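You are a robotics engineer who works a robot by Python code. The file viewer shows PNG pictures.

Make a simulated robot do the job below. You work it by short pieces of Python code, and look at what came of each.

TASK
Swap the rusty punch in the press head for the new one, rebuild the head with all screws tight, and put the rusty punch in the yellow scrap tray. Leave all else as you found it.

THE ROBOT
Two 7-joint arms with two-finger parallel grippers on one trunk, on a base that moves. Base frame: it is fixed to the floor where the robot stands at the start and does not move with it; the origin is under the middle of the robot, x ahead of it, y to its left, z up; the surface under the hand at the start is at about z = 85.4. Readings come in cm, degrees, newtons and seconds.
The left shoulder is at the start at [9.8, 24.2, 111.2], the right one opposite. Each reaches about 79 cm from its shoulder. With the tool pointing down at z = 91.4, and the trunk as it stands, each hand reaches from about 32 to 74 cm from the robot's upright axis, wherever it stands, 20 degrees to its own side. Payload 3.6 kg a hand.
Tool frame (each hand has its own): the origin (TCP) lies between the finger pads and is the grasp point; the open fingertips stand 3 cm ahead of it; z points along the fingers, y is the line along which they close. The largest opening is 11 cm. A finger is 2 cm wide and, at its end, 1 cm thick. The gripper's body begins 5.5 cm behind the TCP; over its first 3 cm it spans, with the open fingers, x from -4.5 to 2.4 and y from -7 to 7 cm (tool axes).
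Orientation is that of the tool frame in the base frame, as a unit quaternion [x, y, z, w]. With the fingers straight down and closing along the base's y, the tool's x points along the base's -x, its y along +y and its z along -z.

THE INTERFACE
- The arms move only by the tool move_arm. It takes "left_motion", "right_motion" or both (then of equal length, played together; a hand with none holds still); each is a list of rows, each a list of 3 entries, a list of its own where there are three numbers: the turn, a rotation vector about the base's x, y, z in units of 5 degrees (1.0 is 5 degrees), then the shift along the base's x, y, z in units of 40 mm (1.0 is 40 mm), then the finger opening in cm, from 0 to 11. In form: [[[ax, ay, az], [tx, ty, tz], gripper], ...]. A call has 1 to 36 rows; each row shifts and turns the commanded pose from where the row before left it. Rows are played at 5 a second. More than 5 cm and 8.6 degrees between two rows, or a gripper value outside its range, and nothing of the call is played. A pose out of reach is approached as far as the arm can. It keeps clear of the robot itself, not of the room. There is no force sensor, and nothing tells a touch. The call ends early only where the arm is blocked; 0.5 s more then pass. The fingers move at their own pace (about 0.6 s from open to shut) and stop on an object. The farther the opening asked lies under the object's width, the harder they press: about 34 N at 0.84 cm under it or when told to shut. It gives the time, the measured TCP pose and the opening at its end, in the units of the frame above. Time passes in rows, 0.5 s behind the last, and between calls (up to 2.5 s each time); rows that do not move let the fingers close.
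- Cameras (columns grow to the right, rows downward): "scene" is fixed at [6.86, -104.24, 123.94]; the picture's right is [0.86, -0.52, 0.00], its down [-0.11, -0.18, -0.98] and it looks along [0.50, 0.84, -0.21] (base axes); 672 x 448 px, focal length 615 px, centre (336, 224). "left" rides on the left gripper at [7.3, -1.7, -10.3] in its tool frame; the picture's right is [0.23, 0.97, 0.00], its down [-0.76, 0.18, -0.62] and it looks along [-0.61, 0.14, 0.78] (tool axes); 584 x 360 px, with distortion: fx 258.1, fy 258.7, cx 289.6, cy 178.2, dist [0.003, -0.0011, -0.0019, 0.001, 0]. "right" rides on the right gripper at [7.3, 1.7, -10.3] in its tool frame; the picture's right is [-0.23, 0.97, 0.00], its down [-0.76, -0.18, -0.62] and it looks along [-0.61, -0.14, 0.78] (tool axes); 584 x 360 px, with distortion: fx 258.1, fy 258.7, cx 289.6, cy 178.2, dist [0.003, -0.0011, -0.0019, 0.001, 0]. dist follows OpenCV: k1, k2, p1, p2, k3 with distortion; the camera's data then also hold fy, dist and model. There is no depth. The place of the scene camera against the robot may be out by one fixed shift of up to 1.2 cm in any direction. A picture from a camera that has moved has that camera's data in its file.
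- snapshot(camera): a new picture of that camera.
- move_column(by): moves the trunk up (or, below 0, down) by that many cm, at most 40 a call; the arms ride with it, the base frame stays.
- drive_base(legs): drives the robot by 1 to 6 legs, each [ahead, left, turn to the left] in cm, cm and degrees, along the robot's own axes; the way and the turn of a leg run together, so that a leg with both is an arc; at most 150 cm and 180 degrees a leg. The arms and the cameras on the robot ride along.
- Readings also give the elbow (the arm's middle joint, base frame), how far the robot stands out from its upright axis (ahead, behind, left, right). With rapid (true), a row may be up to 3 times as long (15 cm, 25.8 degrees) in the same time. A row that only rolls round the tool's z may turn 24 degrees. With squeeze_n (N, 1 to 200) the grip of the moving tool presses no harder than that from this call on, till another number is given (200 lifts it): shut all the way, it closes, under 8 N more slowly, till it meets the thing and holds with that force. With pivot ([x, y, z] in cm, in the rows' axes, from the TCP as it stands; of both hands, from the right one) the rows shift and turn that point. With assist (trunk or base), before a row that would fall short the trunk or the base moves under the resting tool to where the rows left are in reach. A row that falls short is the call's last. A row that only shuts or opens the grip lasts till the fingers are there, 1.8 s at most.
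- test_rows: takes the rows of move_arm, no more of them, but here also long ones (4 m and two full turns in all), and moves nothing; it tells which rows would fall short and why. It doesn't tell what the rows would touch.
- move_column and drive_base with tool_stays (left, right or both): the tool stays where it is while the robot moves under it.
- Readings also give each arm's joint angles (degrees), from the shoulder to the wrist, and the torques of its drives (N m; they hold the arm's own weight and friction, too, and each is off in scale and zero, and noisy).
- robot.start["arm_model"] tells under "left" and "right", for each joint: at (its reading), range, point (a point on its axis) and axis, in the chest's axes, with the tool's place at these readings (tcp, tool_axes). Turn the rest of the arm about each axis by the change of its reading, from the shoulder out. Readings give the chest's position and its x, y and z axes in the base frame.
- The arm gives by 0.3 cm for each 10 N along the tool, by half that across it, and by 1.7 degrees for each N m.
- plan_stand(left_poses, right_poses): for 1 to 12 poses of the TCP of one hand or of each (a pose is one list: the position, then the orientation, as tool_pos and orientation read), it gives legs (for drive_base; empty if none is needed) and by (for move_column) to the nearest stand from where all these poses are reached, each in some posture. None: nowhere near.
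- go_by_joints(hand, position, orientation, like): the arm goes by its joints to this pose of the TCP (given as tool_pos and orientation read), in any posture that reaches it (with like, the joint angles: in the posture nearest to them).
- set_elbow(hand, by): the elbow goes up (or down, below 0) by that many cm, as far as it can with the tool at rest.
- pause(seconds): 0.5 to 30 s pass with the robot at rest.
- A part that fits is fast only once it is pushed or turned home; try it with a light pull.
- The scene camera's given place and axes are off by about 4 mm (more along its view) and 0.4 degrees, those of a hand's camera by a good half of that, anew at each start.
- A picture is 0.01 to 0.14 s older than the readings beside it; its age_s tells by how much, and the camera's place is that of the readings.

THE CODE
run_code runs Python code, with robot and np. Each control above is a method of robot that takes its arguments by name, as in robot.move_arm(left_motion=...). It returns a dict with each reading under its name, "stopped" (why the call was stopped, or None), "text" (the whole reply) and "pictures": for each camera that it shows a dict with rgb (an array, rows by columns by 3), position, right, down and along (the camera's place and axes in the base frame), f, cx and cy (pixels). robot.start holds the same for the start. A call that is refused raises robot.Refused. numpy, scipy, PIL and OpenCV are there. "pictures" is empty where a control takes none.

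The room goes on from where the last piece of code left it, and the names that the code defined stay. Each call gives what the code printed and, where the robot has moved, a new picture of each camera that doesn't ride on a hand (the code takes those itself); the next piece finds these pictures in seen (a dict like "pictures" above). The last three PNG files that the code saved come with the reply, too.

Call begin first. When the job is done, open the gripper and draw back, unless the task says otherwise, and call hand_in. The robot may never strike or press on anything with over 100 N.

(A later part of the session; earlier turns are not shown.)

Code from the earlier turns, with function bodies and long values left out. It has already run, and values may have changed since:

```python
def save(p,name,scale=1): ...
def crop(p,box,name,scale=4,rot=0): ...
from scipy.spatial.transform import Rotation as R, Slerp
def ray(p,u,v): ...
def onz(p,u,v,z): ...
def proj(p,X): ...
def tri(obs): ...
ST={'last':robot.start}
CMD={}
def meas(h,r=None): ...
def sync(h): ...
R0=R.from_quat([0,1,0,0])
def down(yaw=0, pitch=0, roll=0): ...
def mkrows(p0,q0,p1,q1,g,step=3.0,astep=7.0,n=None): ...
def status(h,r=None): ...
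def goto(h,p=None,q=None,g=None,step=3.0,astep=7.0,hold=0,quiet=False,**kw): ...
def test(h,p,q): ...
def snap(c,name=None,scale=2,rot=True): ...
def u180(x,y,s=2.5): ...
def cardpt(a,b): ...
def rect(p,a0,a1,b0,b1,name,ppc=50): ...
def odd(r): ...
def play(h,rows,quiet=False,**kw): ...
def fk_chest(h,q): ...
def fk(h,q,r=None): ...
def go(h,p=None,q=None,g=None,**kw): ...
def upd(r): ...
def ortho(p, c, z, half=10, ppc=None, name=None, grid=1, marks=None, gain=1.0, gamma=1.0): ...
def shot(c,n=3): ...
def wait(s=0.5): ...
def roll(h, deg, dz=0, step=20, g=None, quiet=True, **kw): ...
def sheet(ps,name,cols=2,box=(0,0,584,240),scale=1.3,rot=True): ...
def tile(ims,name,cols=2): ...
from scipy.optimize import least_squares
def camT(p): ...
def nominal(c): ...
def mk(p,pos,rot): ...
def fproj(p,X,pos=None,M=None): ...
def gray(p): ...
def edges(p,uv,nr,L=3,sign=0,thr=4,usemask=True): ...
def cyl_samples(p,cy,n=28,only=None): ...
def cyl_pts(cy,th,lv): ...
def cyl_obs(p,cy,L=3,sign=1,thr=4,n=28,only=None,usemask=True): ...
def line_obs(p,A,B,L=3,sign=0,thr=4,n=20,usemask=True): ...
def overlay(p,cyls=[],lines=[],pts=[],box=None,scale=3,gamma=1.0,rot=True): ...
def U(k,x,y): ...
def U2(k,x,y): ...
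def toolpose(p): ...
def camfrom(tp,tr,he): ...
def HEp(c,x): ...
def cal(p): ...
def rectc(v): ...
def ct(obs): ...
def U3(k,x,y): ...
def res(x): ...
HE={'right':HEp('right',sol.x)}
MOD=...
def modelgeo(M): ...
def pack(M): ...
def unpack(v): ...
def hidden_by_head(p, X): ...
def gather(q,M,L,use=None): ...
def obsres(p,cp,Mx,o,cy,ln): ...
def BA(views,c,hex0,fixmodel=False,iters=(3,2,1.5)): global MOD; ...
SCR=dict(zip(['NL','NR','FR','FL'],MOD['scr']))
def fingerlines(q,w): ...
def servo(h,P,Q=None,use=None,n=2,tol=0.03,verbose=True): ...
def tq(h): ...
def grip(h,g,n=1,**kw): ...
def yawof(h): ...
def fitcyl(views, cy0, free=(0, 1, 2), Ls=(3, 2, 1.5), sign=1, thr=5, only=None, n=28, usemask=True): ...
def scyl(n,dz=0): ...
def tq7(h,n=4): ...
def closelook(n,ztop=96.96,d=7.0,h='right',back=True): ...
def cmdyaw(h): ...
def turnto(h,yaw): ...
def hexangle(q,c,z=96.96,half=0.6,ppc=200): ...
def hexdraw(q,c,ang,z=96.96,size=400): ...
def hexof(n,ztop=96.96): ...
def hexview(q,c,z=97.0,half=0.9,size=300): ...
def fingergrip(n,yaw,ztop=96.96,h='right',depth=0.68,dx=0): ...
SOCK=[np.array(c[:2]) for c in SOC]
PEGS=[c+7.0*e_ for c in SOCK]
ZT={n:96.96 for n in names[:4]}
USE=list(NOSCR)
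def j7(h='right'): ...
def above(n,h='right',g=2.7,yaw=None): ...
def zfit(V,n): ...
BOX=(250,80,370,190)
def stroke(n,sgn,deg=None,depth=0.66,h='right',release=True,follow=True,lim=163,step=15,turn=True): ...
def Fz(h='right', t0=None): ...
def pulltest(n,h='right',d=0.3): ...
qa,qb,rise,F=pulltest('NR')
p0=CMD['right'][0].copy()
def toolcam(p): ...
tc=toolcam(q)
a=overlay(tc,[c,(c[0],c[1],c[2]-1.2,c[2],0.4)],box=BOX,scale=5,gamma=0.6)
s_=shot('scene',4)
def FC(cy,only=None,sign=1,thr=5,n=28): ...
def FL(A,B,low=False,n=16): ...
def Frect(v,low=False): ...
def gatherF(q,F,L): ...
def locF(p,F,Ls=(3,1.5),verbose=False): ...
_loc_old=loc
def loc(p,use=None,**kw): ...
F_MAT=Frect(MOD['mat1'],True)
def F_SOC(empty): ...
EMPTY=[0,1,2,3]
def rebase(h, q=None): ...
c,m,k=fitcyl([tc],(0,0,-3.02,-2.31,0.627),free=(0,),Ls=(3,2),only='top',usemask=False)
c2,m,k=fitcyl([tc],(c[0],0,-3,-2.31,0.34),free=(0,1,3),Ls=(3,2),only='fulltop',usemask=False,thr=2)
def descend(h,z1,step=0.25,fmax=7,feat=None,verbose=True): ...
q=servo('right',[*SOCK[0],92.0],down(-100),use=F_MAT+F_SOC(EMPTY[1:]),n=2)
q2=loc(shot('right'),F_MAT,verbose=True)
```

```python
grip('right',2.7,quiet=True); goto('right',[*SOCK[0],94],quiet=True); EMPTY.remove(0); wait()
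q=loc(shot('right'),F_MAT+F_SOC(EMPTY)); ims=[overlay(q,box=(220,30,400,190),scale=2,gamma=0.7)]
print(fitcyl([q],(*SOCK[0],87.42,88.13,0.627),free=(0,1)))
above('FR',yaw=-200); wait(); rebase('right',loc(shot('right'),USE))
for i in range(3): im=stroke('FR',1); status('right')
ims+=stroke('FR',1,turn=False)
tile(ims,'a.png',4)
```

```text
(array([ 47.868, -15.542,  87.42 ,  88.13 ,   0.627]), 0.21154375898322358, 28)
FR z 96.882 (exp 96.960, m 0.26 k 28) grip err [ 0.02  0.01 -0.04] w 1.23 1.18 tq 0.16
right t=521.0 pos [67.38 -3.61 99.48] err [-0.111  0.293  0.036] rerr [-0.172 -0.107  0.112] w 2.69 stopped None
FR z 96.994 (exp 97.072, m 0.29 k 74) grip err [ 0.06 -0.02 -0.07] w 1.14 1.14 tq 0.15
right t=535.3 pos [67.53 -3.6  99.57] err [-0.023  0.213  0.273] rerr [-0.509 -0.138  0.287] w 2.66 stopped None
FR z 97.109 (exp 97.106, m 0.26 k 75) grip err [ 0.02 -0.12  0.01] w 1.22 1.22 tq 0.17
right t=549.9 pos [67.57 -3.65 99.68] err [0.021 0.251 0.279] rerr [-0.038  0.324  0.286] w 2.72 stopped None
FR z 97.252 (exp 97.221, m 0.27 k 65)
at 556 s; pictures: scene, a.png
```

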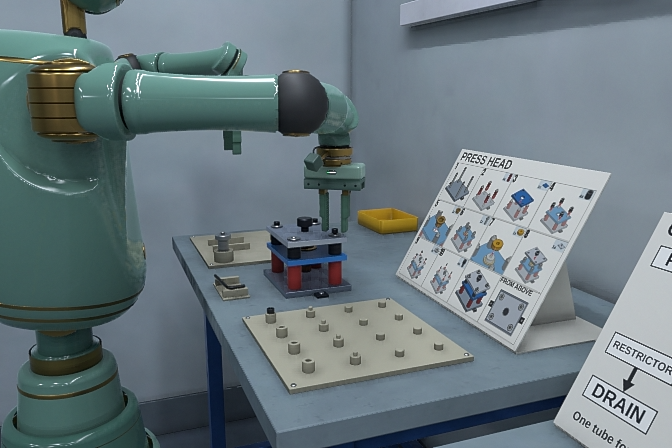

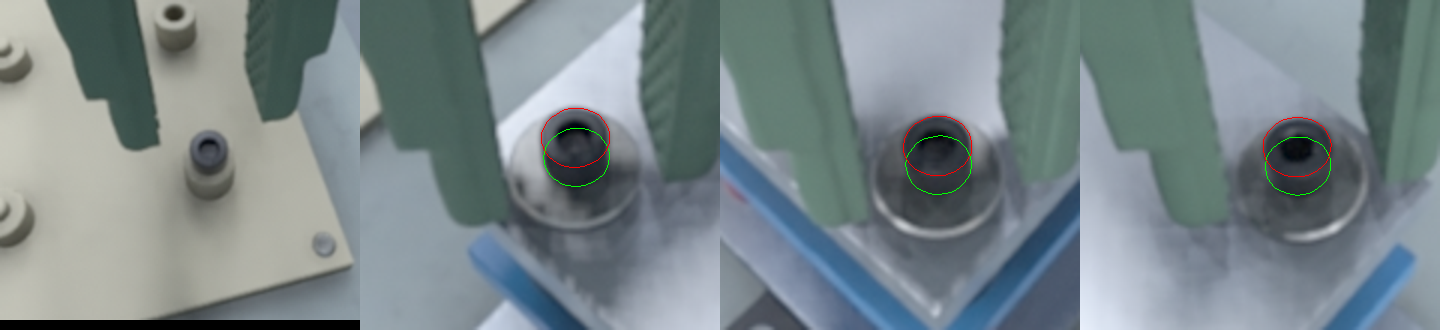

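```python
def servo(h,P,Q=None,use=None,n=2,tol=0.04,verbose=True):
    P=np.array(P,float)
    for i in range(n+1):
        q=loc(shot(h,2),use); tp,tr=q['tool']; e=P-tp; rebase(h,q)
        er=np.zeros(3) if Q is None else (Q*tr.inv()).as_rotvec(degrees=True)
        if verbose: print(' servo err',e,er)
        if i==n or (np.abs(e).max()<tol and np.abs(er).max()<0.35): break
        assert np.linalg.norm(e)<1.5
        k=1.0 if i==0 else 0.75
        play(h,[[list(er*0.6/5),list(e*k/4),CMD[h][2]]],quiet=True); wait()
    return q
def unscrew(n,maxs=9):
    for i in range(maxs):
        last=ZT[n]>97.45
        stroke(n,1,release=not last)
        if last:
            qa,qb,rise,F=pulltest(n,d=0.25)
            if F[2]>-2.5 and rise>0.15: return True
            play('right',[[[0,0,0],[0,0,-0.25/4],0]],quiet=True); grip('right',2.7,quiet=True)
    return False
def inhand_screw(p,ztop=-2.33):
    tc=toolcam(p)
    c,m,k=fitcyl([tc],(0,0,ztop-0.71,ztop,0.627),free=(0,),Ls=(4,3,2),only='top',usemask=False)
    return c[0],overlay(tc,[c,(c[0],c[1],c[2]-1.15,c[2]-.1,0.33)],box=BOX,scale=3,gamma=0.6)
def park_screw(i):
    p0=CMD['right'][0].copy()
    goto('right',p0+[0,0,1.2],step=0.4,quiet=True); goto('right',[p0[0],p0[1],104.5],step=1.5,quiet=True); turnto('right',-100)
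    goto('right',[*SOCK[i],104.5],down(-100),quiet=True); goto('right',[*SOCK[i],94],quiet=True); wait()
    q=servo('right',[*SOCK[i],94],down(-100),use=F_MAT+F_SOC(EMPTY),n=1,verbose=False)
    dx,im=inhand_screw(q); print('in hand dx',dx,'w',ST['last']['right_width']); assert abs(dx)<0.25
    T=SOCK[i]+down(-100).apply([dx*0.7,0,0])[:2]
    goto('right',[*T,92.1],step=1,quiet=True); wait()
    q=servo('right',[*T,92.1],down(-100),use=F_MAT+F_SOC([k for k in EMPTY if k!=i]),n=2,verbose=False); print(q['tool'][0]-[*T,92.1])
    ok=descend('right',90.6,step=0.3,fmax=4)
    ims=[im,overlay(loc(shot('right'),F_MAT),box=BOX,scale=3,gamma=0.7)]
    if ok:
        grip('right',2.7,quiet=True); goto('right',[*SOCK[i],94],quiet=True); EMPTY.remove(i); wait()
        ims.append(overlay(shot('right'),box=(250,30,370,140),scale=3,gamma=0.7))
    return ok,ims
if unscrew('FR'):
    ok,ims=park_screw(1); tile(ims,'a.png',3)
```

```text
FR z 97.191 (exp 97.252, m 0.27 k 25) grip err [ 0.02 -0.01 -0.02] w 1.13 1.13 tq 0.12
FR z 97.366 (exp 97.302, m 0.32 k 64) grip err [-0.03 -0.01 -0.03] w 1.15 1.15 tq 0.16
FR z 97.448 (exp 97.478, m 0.20 k 63) grip err [-0.01 -0.03  0.03] w 1.22 1.22 tq 0.21
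  pull: rise 0.26 F [ 0.4 -2.  -0.4] w 1.22
in hand dx 0.03840656718859529 w 1.22
[ 0.018 -0.015 -0.021]
   91.78 91.75 [-0.2, -0.1, 0.6]
   91.48 91.52 [-0.2, -0.2, 0.4]
   91.18 91.1 [-0.2, -0.2, 0.5]
   90.88 91.0 [-0.1, -0.1, 0.2]
   90.6 90.69 [0.0, -0.1, 0.3]
at 607 s; pictures: scene, a.png
```

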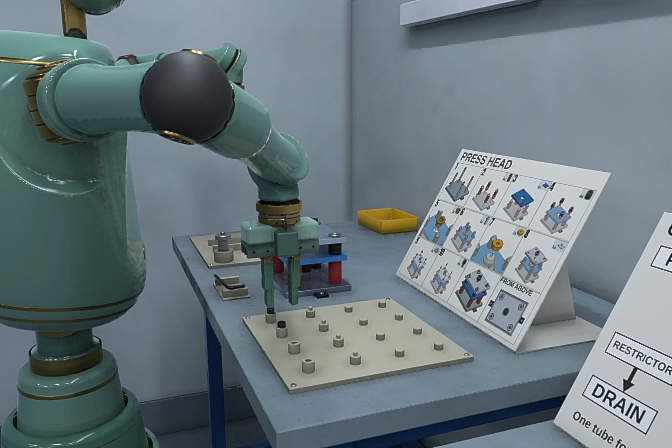

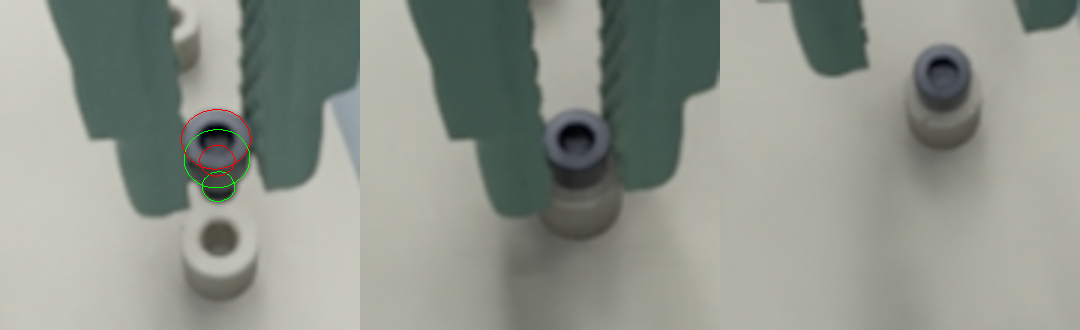

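```python
goto('right',[*SOCK[1],103.5],quiet=True)
above('NL',yaw=-200); wait()
if unscrew('NL'):
    ok,ims=park_screw(2); tile(ims,'a.png',3)
```

```text
NL z 96.901 (exp 96.960, m 0.25 k 28) grip err [ 0.01 -0.06 -0.04] w 1.2 1.2 tq 0.13
NL z 96.962 (exp 97.072, m 0.28 k 55) grip err [-0.04  0.08  0.04] w 1.16 1.16 tq 0.16
NL z 97.082 (exp 97.074, m 0.46 k 46) grip err [-0.04  0.01 -0.02] w 1.2 1.2 tq 0.24
NL z 97.262 (exp 97.194, m 0.32 k 58) grip err [ 0.11 -0.08 -0.09] w 1.14 1.14 tq 0.21
NL z 97.395 (exp 97.374, m 0.33 k 42) grip err [ 0.1  -0.09 -0.09] w 1.16 1.15 tq 0.15
NL z 97.490 (exp 97.507, m 0.43 k 47) grip err [ 0.07 -0.06  0.  ] w 1.18 1.18 tq 0.17
  pull: rise 0.27 F [0.9 0.  0.1] w 1.18
in hand dx 0.06968322851768673 w 1.18
[-0.062 -0.116 -0.109]
   91.69 91.68 [-0.1, 0.2, -0.3]
   91.39 91.35 [-0.2, 0.1, 0.2]
   91.09 91.0 [0.7, 1.6, 0.9]
   90.79 90.78 [3.4, 3.9, -0.4]
   90.6 90.79 [1.0, 3.3, 1.4]
at 714 s; pictures: scene, a.png
```

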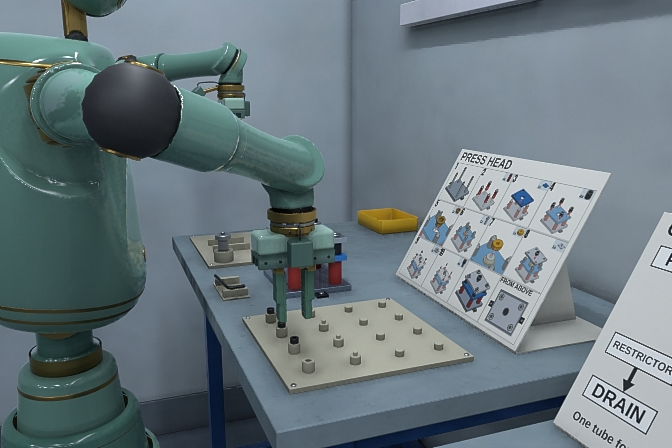

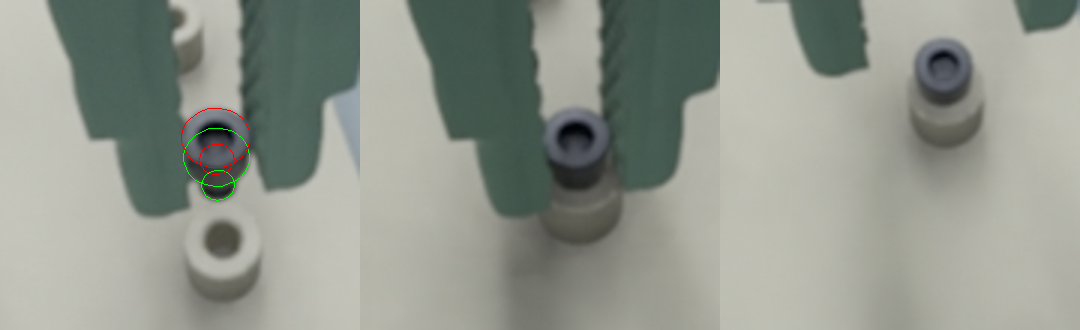

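```python
goto('right',[*SOCK[2],103.5],quiet=True)
above('FL',yaw=-200); wait()
if unscrew('FL'):
    ok,ims=park_screw(3); tile(ims,'a.png',3)
```

```text
FL z 96.903 (exp 96.960, m 0.18 k 27) grip err [-0.02  0.07  0.06] w 1.16 1.16 tq 0.17
FL z 97.038 (exp 97.072, m 0.25 k 72) grip err [-0.01 -0.    0.04] w 1.19 1.19 tq 0.15
FL z 97.144 (exp 97.150, m 0.28 k 70) grip err [ 0.03 -0.   -0.01] w 1.18 1.17 tq 0.13
FL z 97.271 (exp 97.256, m 0.29 k 60) grip err [-0.03  0.   -0.04] w 1.16 1.16 tq 0.12
FL z 97.371 (exp 97.383, m 0.17 k 58) grip err [-0.    0.    0.03] w 1.21 1.21 tq 0.16
FL z 97.495 (exp 97.482, m 0.21 k 60) grip err [ 0.04  0.02 -0.03] w 1.19 1.13 tq 0.19
  pull: rise 0.21 F [-0.2 -1.8 -0. ] w 1.13
in hand dx 0.0019558514680963084 w 1.13
[-0.011  0.036 -0.012]
   91.79 91.79 [0.3, 0.3, -1.2]
   91.49 91.48 [-0.1, 0.1, 0.0]
   91.19 91.17 [-0.2, 0.1, 0.2]
   90.89 90.94 [-0.3, -0.0, 0.9]
   90.6 90.61 [-0.4, -0.1, 0.9]
at 821 s; pictures: scene, a.png
```

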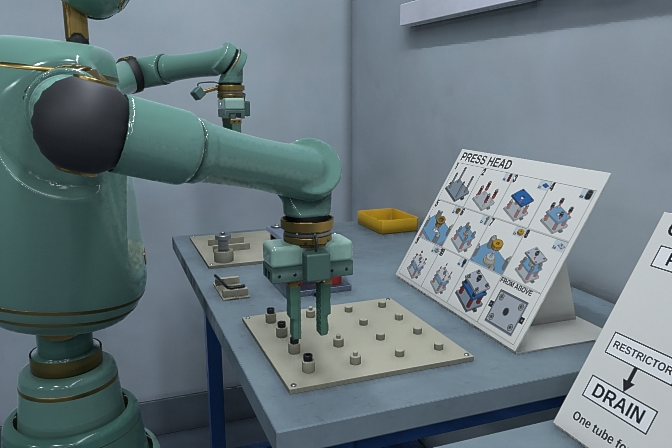

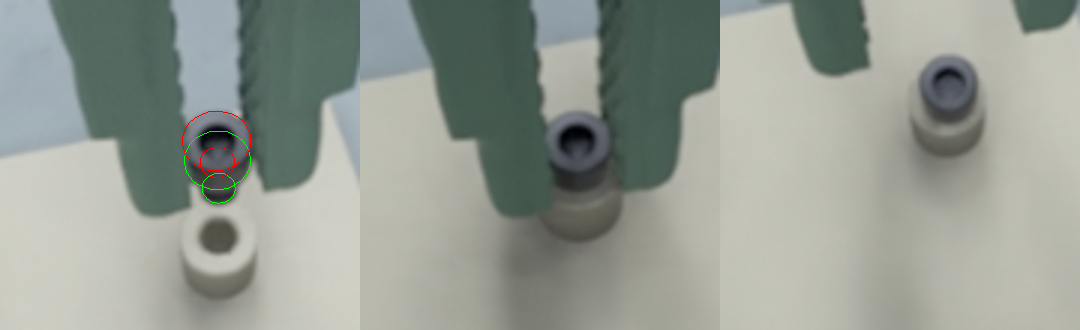

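```python
goto('right',[*SOCK[3],103.5],quiet=True)
goto('right',[56,-8,103.5],down(-100),g=4,quiet=True)
F_PLATE=Frect(MOD['plate']); k=MOD['knob']; F_KNOB=[FC((k[0],k[1],k[2]-1.2,k[2],k[3]),'top',n=40)]
F_HEAD=F_PLATE+F_KNOB+F_MAT
def closelook2(xy,yaw,ztop,F,d=7.0,h='right',zsafe=102.5):
    Q=down(yaw); P=np.r_[xy,ztop]-Q.apply([5.3,1.2,d-9.95]); p0=CMD[h][0]
    if p0[2]<zsafe-.1: goto(h,[p0[0],p0[1],zsafe],quiet=True)
    turnto(h,yaw)
    goto(h,[P[0],P[1],zsafe],Q,quiet=True); goto(h,P,Q,step=2,quiet=True); wait()
    q=loc(shot(h,6),F); goto(h,[P[0],P[1],zsafe],Q,quiet=True); return q
q=closelook2(SCR['NR'],-100,96.96,F_HEAD)
ortho(q,SCR['NR'],96.15,2,name='a.png',grid=0.5,gamma=0.8,marks=[(*SCR['NR'],1.3),(*SCR['NR'],0.43)])
goto('right',[64.3,2.9,106],down(-100,-12),g=11,quiet=True); wait(); q2=loc(shot('right'),F_HEAD,verbose=True)
ortho(q2,(64.3,2.9),96.15,9,name='b.png',grid=0,gamma=1.3,marks=[(*SCR[n],1.3) for n in SCR])
```

```text
loc d [0.035 0.095 0.101 0.006 0.016 0.016] n 95 tool [ 64.504   2.993 106.014]
at 830 s; pictures: scene, a.png, b.png
```

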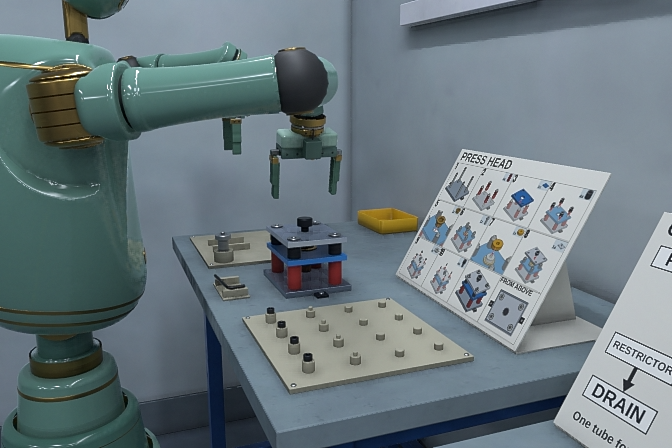

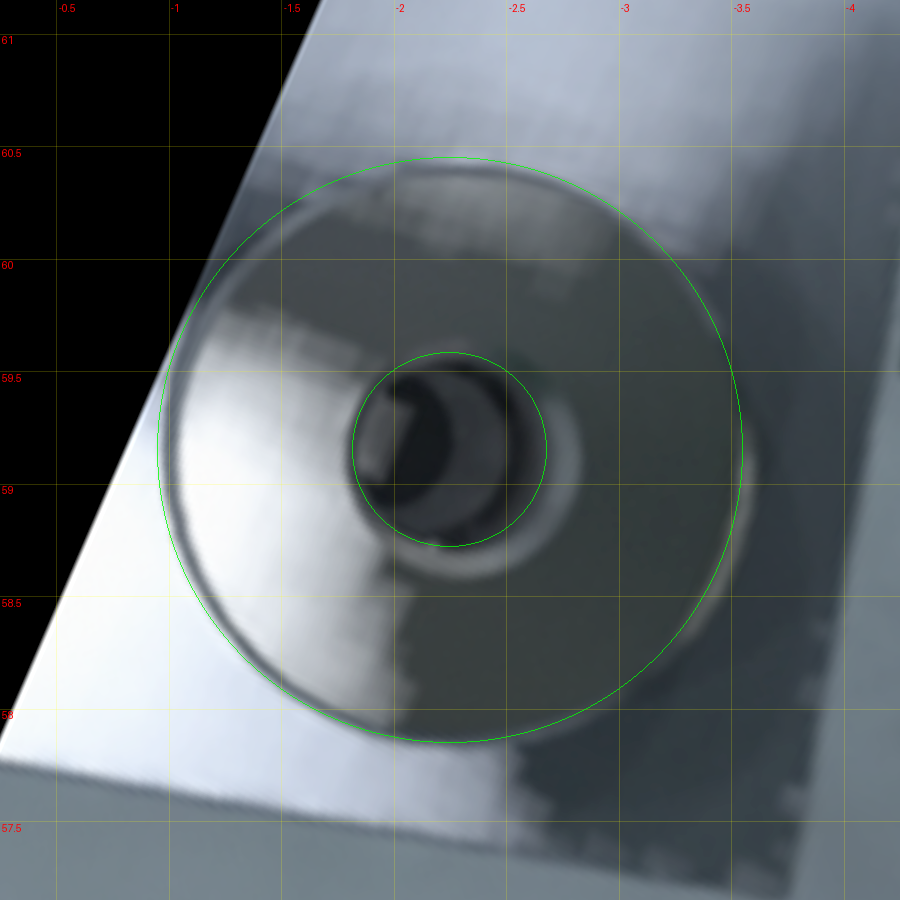

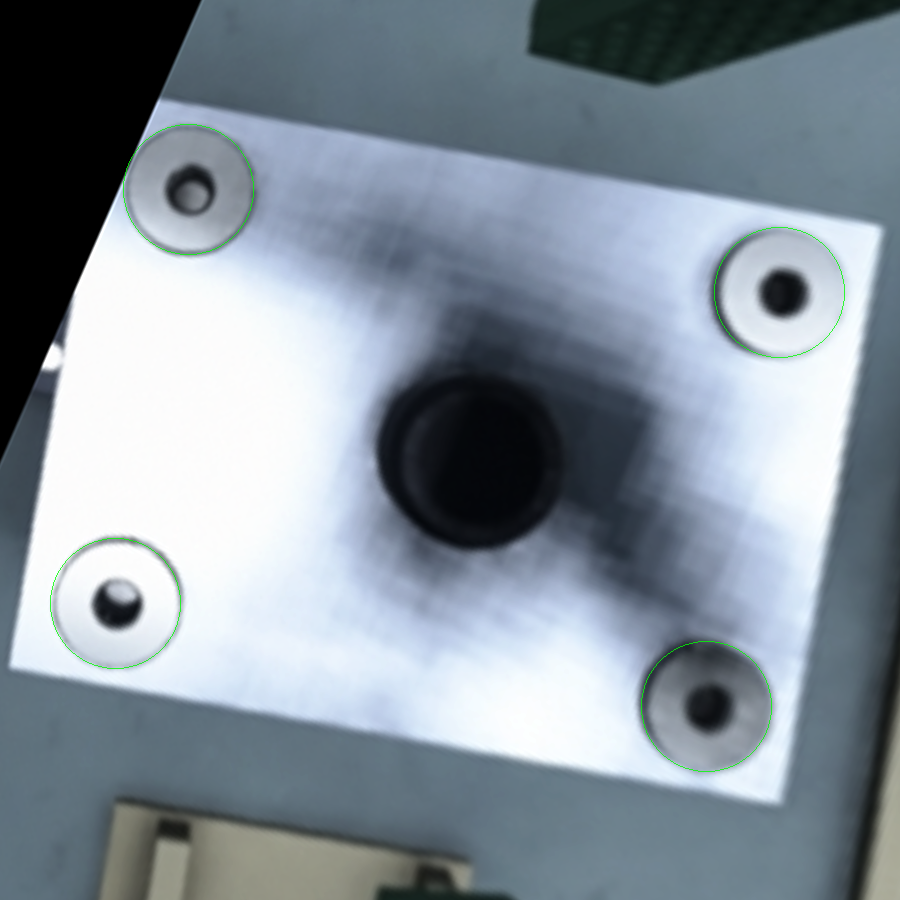

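```python
def over(h,xy,z,yaw,g=None,zsafe=104):
    p0=CMD[h][0]
    if p0[2]<zsafe-.1: goto(h,[p0[0],p0[1],zsafe],quiet=True)
    turnto(h,yaw); goto(h,[xy[0],xy[1],zsafe],down(yaw),g=g,quiet=True); goto(h,[xy[0],xy[1],z],quiet=True); wait()
over('right',SCR['NR'],99.8,-100,g=3.6)
q=servo('right',[*SCR['NR'],99.4],down(-100),use=F_HEAD)
ok=descend('right',98.5,step=0.1,fmax=2.0)
q=loc(shot('right'),F_HEAD,verbose=True)
overlay(q,box=(220,60,400,200),scale=4,gamma=0.7).save('a.png')
```

```text
servo err [-0.142 -0.07  -0.369] [ 0.21   0.389 -0.033]
 servo err [-0.07   0.028 -0.029] [ 0.193  0.404 -0.056]
 servo err [-0.007  0.072  0.005] [-0.143 -0.102 -0.031]
   99.29 99.37 [-0.3, -0.3, 0.7]
   99.19 99.27 [-0.2, -0.1, 0.5]
   99.09 99.23 [-0.1, -0.2, 0.6]
   98.99 99.06 [-0.3, -0.3, 0.8]
   98.89 99.04 [-0.2, -0.2, 0.6]
   98.79 98.84 [-0.3, -0.3, 1.0]
   98.69 98.81 [0.0, -0.5, 1.2]
   98.59 98.8 [-0.4, 0.9, 4.6]
  contact [0.3 1.4 3. ]
loc d [-0.031  0.017  0.022 -0.074  0.022  0.006] n 45 tool [59.11  -2.251 98.792]
at 840 s; pictures: scene, a.png
```

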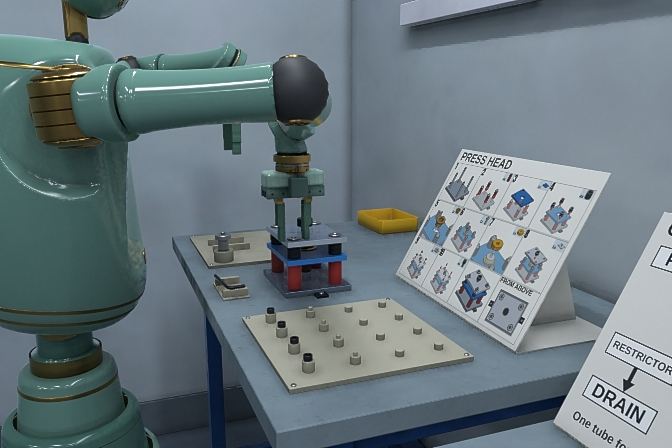

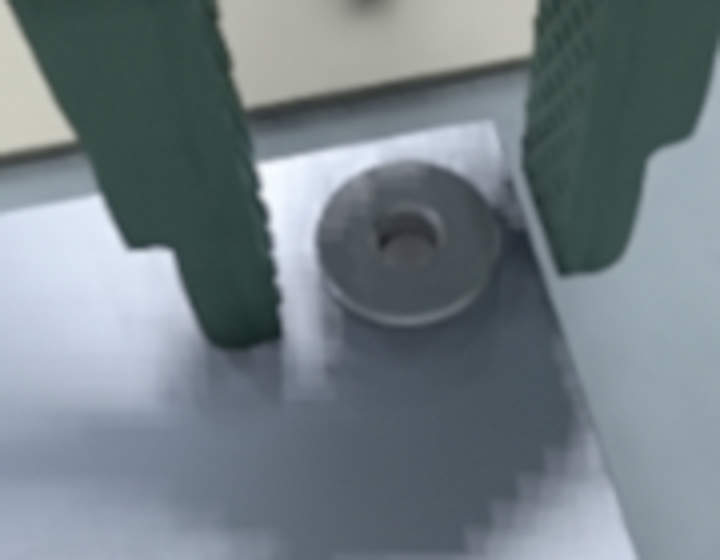

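```python
play('right',[[[0,0,0],[0,0,0.24/4],3.6]],quiet=True); wait()
q=servo('right',[*SCR['NR'],98.88],down(-100),use=F_HEAD,n=1,tol=0.07)
grip('right',3.0,quiet=True); grip('right',0,squeeze_n=18); wait(1)
qa=loc(shot('right'),F_HEAD); print(ST['last']['right_width'])
goto('right',CMD['right'][0]+[0,0,1],step=0.3,quiet=True); goto('right',CMD['right'][0]+[0,0,3],step=1); wait()
qb=loc(shot('right'),F_HEAD)
tile([overlay(x_,box=(220,30,400,200),scale=4,gamma=0.7) for x_ in (qa,qb)],'a.png')
```

```text
servo err [ 0.073 -0.038  0.043] [-0.082 -0.036 -0.057]
 servo err [-0.012  0.088 -0.034] [-0.075 -0.079 -0.072]
right t=843.2 pos [59.19 -2.33 98.82] err [ 0.023  0.003 -0.094] rerr [0.1   0.069 0.024] w 2.52 stopped None
2.52
right t=846.3 pos [ 59.1   -2.39 102.99] err [-0.067 -0.057  0.076] rerr [0.1   0.069 0.024] w 2.52 stopped None
at 847 s; pictures: scene, a.png
```

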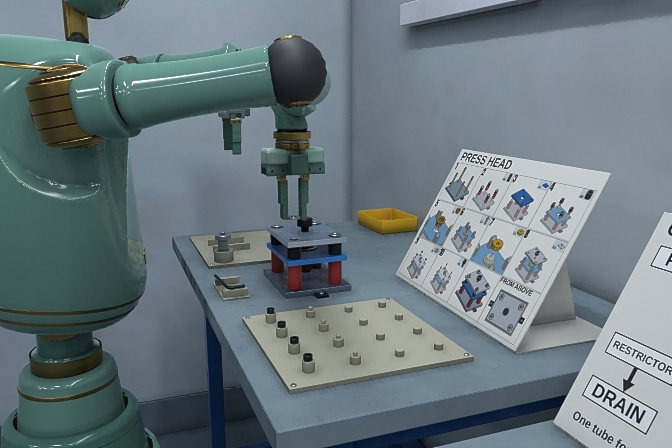

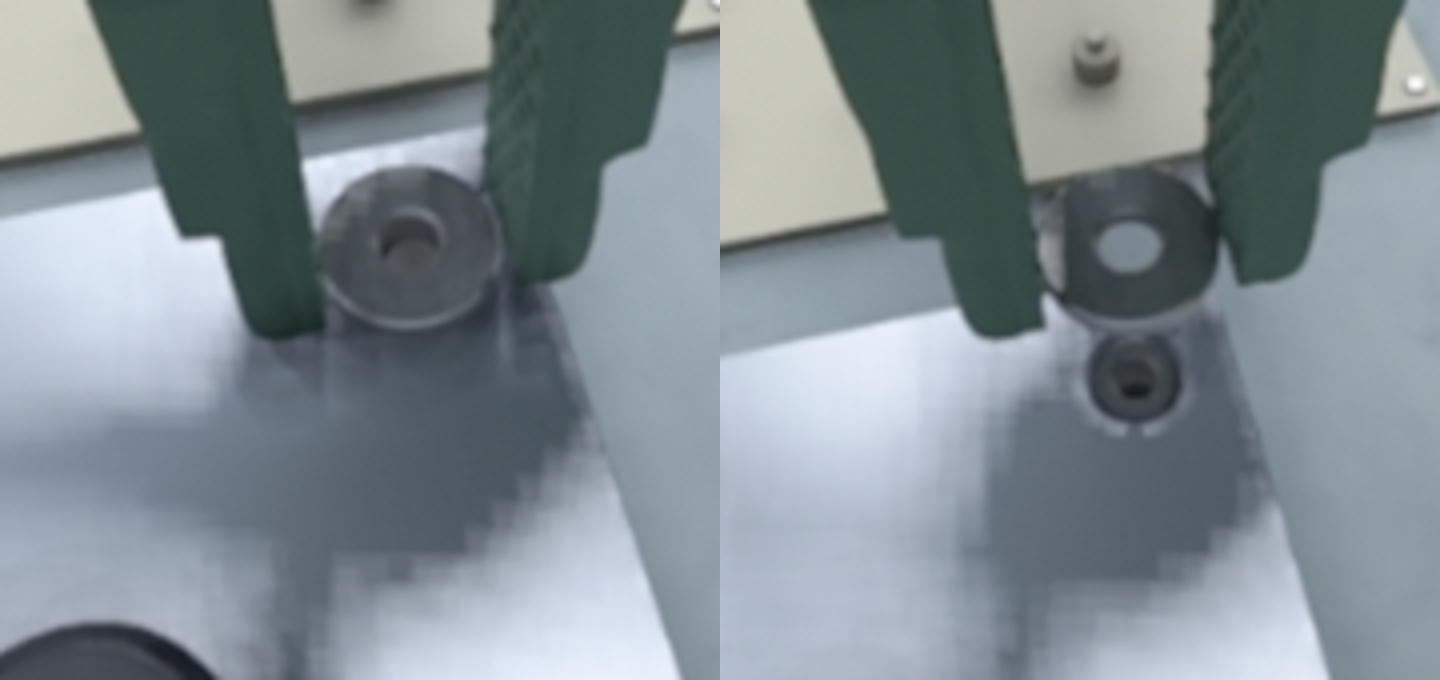

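```python
def inhand_washer(p):
    tc=toolcam(p)
    c,m,k=fitcyl([tc],(0,0,-3.06,-2.70,1.3),free=(0,),Ls=(4,3,2),sign=0,thr=3,n=40)
    return c[0],overlay(tc,[c,(*c[:4],0.45)],box=BOX,scale=3,gamma=0.6)
F_SCRP=lambda idx:[FC((*SOCKC[i],87.42,88.13,0.627)) for i in idx]
def put_washer(i):
    over('right',PEGS[i],93.5,-100)
    q=servo('right',[*PEGS[i],93.5],down(-100),use=F_MAT,n=1,verbose=False)
    dx,im=inhand_washer(q); print('dx',dx,ST['last']['right_width']); assert abs(dx)<0.3
    pf=fitcyl([q],(*PEGS[i],85.8,87.05,0.77),free=(0,1),sign=0,thr=2,Ls=(3,2)); print('peg',pf[0][:2]-PEGS[i],pf[1:])
    ims=[overlay(q,[(*PEGS[i],85.8,87.05,0.77),(*PEGS[i],87.05,87.6,0.3)],box=(250,50,370,160),scale=3,gamma=0.7),im]
    T=PEGS[i]+down(-100).apply([dx,0,0])[:2]
    goto('right',[*T,91.2],step=1,quiet=True); wait()
    q=servo('right',[*T,91.2],down(-100),use=F_MAT,n=2,verbose=False); print(q['tool'][0]-[*T,91.2])
    ims.append(overlay(q,box=BOX,scale=3,gamma=0.7))
    ok=descend('right',90.2,step=0.2,fmax=2)
    ims.append(overlay(shot('right'),box=BOX,scale=3,gamma=0.7))
    return ok,ims
ok,ims=put_washer(0); tile(ims,'a.png',4)
```

```text
dx -0.004292291613276972 2.52
peg [0.006 0.039] (0.13037791209586966, 23)
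[-0.043 -0.009  0.016]
   91.02 91.09 [-0.4, -0.3, 0.9]
   90.82 90.94 [-0.4, -0.2, 0.6]
   90.62 90.77 [-0.3, -0.0, 0.6]
   90.42 90.49 [-0.2, -0.1, 0.5]
   90.22 90.31 [-0.5, -0.5, 1.3]
   90.2 90.27 [-0.0, -0.1, 0.0]
at 859 s; pictures: scene, a.png
```

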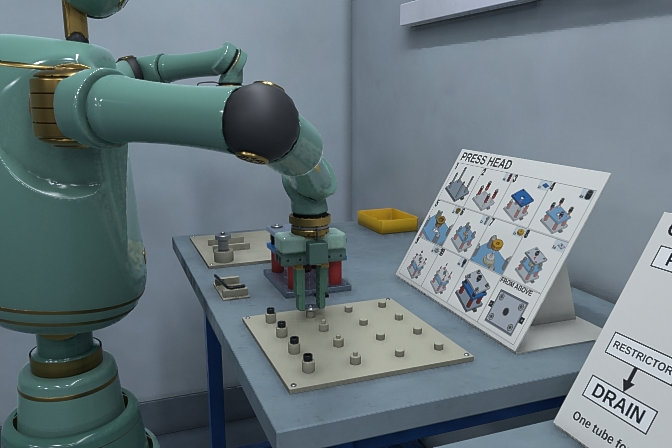

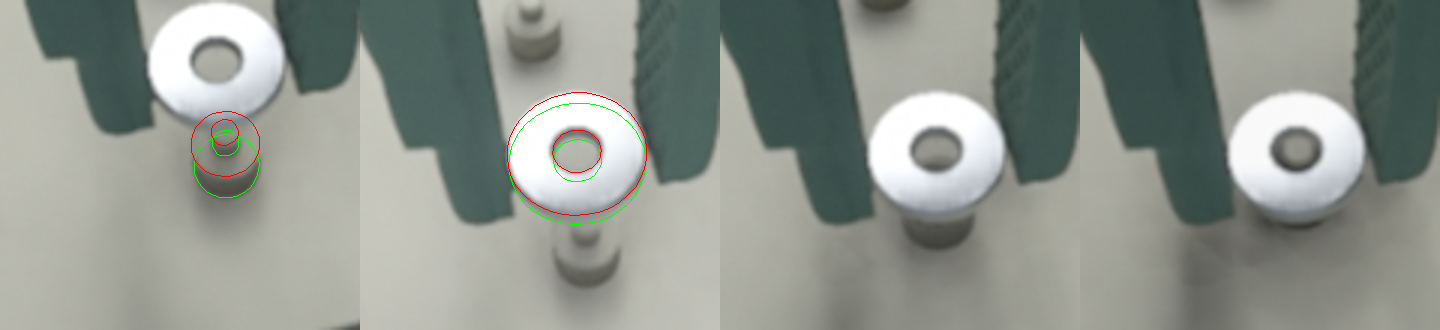

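```python
ok=descend('right',89.7,step=0.1,fmax=1.8)
q=loc(shot('right'),F_MAT,verbose=True)
grip('right',3.6,quiet=True); goto('right',CMD['right'][0]+[0,0,3],step=1,quiet=True); wait()
q=loc(shot('right'),F_MAT); ims=[overlay(q,box=(250,50,370,160),scale=3,gamma=0.7)]
def pick_washer(xy,ztcp,F,yaw=-100):
    over('right',xy,ztcp+0.9,yaw,g=3.3)
    q=servo('right',[*xy,ztcp+0.5],down(yaw),use=F,n=1,verbose=False)
    q=servo('right',[*xy,ztcp],down(yaw),use=F,n=2,tol=0.05,verbose=False); print('at',q['tool'][0]-[*xy,ztcp])
    grip('right',2.9,quiet=True); grip('right',0,squeeze_n=18,quiet=True); wait(1); print(ST['last']['right_width'])
    goto('right',CMD['right'][0]+[0,0,1],step=0.3,quiet=True); goto('right',CMD['right'][0]+[0,0,3],step=1,quiet=True); wait()
    w=ST['last']['right_width']; print(w); assert 2.4<w<2.7
    return overlay(shot('right'),box=(250,50,370,190),scale=3,gamma=0.7)
ims.append(pick_washer(SCR['FR'],98.88,F_HEAD)); tile(ims,'a.png',4)
```

```text
90.1 90.21 [-0.2, -0.3, 0.6]
   90.0 89.89 [-0.5, 0.1, 0.3]
   89.9 89.89 [-0.1, 0.0, 0.2]
   89.8 89.89 [-0.5, 1.7, 4.5]
  contact [-0.1  1.4  3.3]
loc d [-0.028  0.073  0.034  0.006  0.012 -0.017] n 22 tool [ 54.842 -16.699  90.053]
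at [-0.006  0.026 -0.016]
2.49
2.49
at 877 s; pictures: scene, a.png
```

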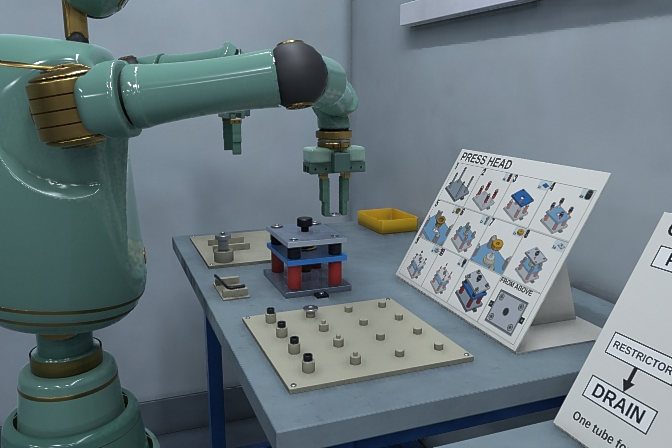

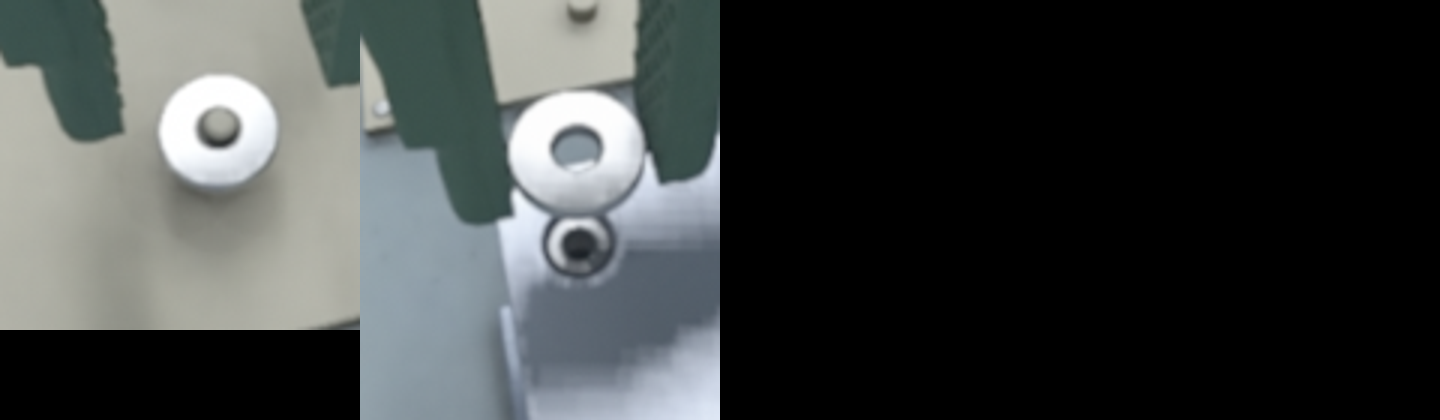

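```python
IM=[]
def park_washer(i):
    ok,ims=put_washer(i); IM.extend(ims[2:])
    assert ok
    descend('right',90.05,step=0.1,fmax=1.8,verbose=False)
    grip('right',3.6,quiet=True); goto('right',CMD['right'][0]+[0,0,3],step=1,quiet=True); wait()
    IM.append(overlay(shot('right'),box=(250,50,370,160),scale=3,gamma=0.7)); tile(IM,'a.png',3)
park_washer(1)
pick_washer(SCR['NL'],98.88,F_HEAD); park_washer(2)
pick_washer(SCR['FL'],98.88,F_HEAD); park_washer(3)
```

```text
dx 0.03347493812717644 2.49
peg [0.024 0.022] (0.12171309159682009, 25)
[-0.016 -0.071 -0.014]
   90.99 90.97 [-0.5, 0.1, 0.7]
   90.79 90.77 [-0.5, -0.1, 0.4]
   90.59 90.68 [-0.3, -0.2, 0.7]
   90.39 90.37 [-0.4, 0.1, 0.5]
   90.2 90.19 [0.4, 0.3, 0.0]
at [-0.021 -0.02  -0.028]
2.52
2.52
dx -0.032519857363842074 2.52
peg [0.021 0.016] (0.24938360944838026, 28)
[ 0.011 -0.042  0.053]
   91.05 91.12 [-0.5, -0.5, 1.0]
   90.85 90.89 [-0.5, 0.2, 1.2]
   90.65 90.66 [0.1, 0.3, -0.2]
   90.45 90.51 [-0.3, 1.1, 0.1]
   90.25 90.29 [-0.8, 0.7, 0.8]
   90.2 90.29 [-0.5, 0.5, 0.0]
at [ 0.089  0.035 -0.048]
2.52
2.52
dx 0.09087927524670436 2.52
peg [0.049 0.047] (0.11165587466784418, 24)
[-0.025 -0.037 -0.006]
   90.99 90.88 [-0.3, 0.1, 0.2]
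   90.79 90.67 [-0.2, 0.1, 0.3]
   90.59 90.54 [0.8, 0.3, -1.6]
   90.39 90.32 [-0.4, -0.3, 0.9]
   90.2 90.26 [-0.3, -0.2, 0.6]
at 955 s; pictures: scene, a.png
```

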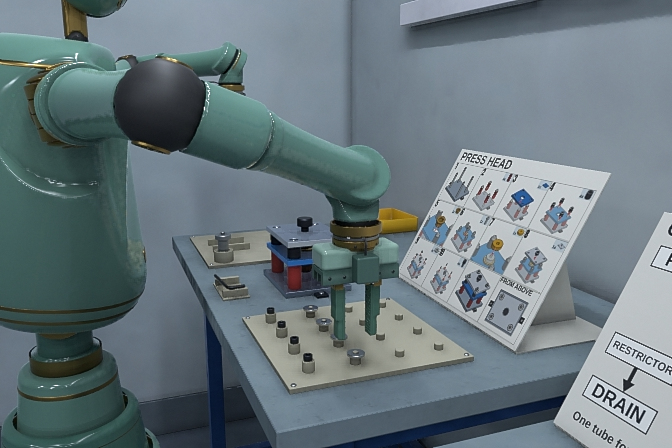

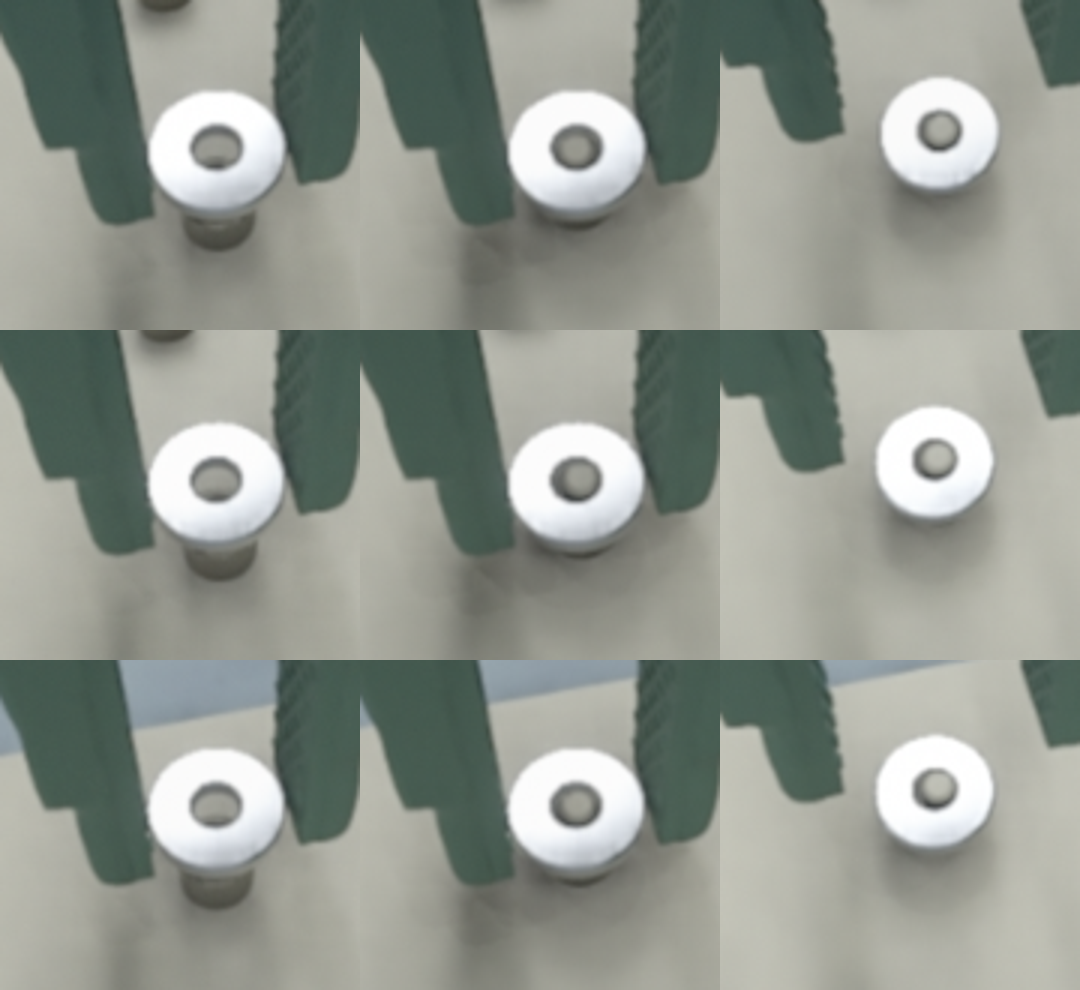

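```python
goto('right',[*PEGS[3],108],quiet=True); goto('right',[52,-28,112],down(-100),g=4)
wait(); sync('left'); print(ST['last']['left_joint angles'],CMD['left'][0])
goto('left',[64.3,6,108],down(-10)); print(ST['last']['left_joint angles'])
goto('left',[64.3,2.9,105.5],down(-10)); wait(); print(ST['last']['text'])
```

```text
right t=957.7 pos [ 52.03 -27.89 112.02] err [0.03 0.11 0.02] rerr [ 0.088  0.074 -0.066] w 4.03 stopped None
[135.3, 72.2, -117.0, 119.0, 142.6, -114.6, 82.6] [ 64.19  40.91 111.73]
left t=961.1 pos [ 64.39   5.81 108.13] err [ 0.09 -0.19  0.13] rerr [-0.124 -0.104 -0.212] w 11.0 stopped None
[119.0, 10.5, -108.5, 91.0, 139.2, -91.1, 102.4]
left t=962.0 pos [ 64.32   2.84 105.44] err [ 0.02 -0.06 -0.06] rerr [ 0.    -0.    -0.212] w 11.0 stopped None
clock: 962.5
left_tool_pos: [64.3, 2.84, 105.45]
left_orientation: [0.089, 0.996, -0.001, 0.001]
left_width: 11.0
left_joint angles: [115.3, 4.9, -109.0, 85.3, 136.7, -89.4, 102.1]
left_joint torques: [15.85, 2.98, 7.12, -1.87, -0.05, -0.08, -0.08]
left_elbow: [59.35, 30.59, 130.81]
right_tool_pos: [52.01, -27.92, 112.04]
right_orientation: [0.766, 0.643, 0.001, -0.002]
right_width: 4.03
right_joint angles: [128.4, 70.6, -109.5, 115.3, -115.3, 116.7, -86.8]
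right_joint torques: [9.53, -5.65, 7.75, -1.8, 0.0, 0.03, 0.17]
right_elbow: [26.35, -40.75, 127.9]
trunk travel left (down, up): [-33.1, 43.2]
robot x, y, heading: [19.36, 14.4, -11.4]
stands out: [51.7, 29.8, 30.7, 59.7]
chest position: [23.31, 13.4, 122.07]
chest axes: [[0.9733, -0.1962, -0.1188], [0.1977, 0.9803, 0.0001], [0.1164, -0.0236, 0.9929]]
at 962 s; pictures: scene
```

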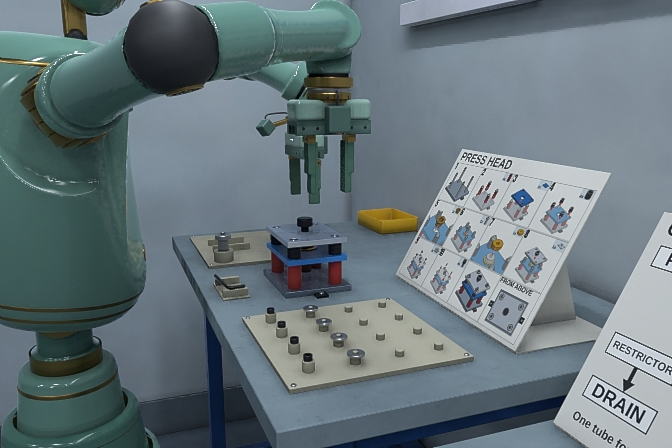

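```python
def cmdyaw(h):
    y=(CMD[h][1]*R0.inv()).as_euler('zyx',degrees=True)[0]; j=ST['last'][h+'_joint angles'][6]
    ref=(-145-j) if h=='right' else (j-100)
    return y+360*np.round((ref-y)/360)
CL=[]
for yaw in [35,-10,-55,-100,-145,-190,-235,-265]:
    turnto('left',yaw); wait(); CL.append(shot('left')); print(yaw,j7('left'))
turnto('left',-100)
for P,q in [([64.3,2.9,106],down(-100,18)),([64.3,2.9,106],down(-100,-12)),([64,-3,113],down(-90,-5)),([62,11,113],down(-90,0)),([56,11,106],down(-30)),([57,-4,106],down(-10,5)),([60,3,119],down(-11,5)),([64.3,2.9,106],down(-20,18))]:
    goto('left',P,q,quiet=True); wait(); CL.append(shot('left'))
nominal('left'); HE['left']=HEp('left',np.zeros(6))
cy,ln=modelgeo(MOD)
tile([overlay(cal(p),cy[4:],ln,scale=1.3) for p in CL[::2]],'a.png')
```

```text
35 140.0
-10 102.5
-55 63.6
-100 24.3
-145 -15.3
-190 -54.5
-235 -94.0
-265 -123.2
[0.103 0.097 0.081] [  7.35   -1.736 -10.272] [[ 0.228 -0.761 -0.608]
 [ 0.974  0.178  0.142]
 [-0.    -0.624  0.781]]
at 993 s; pictures: scene, a.png
```

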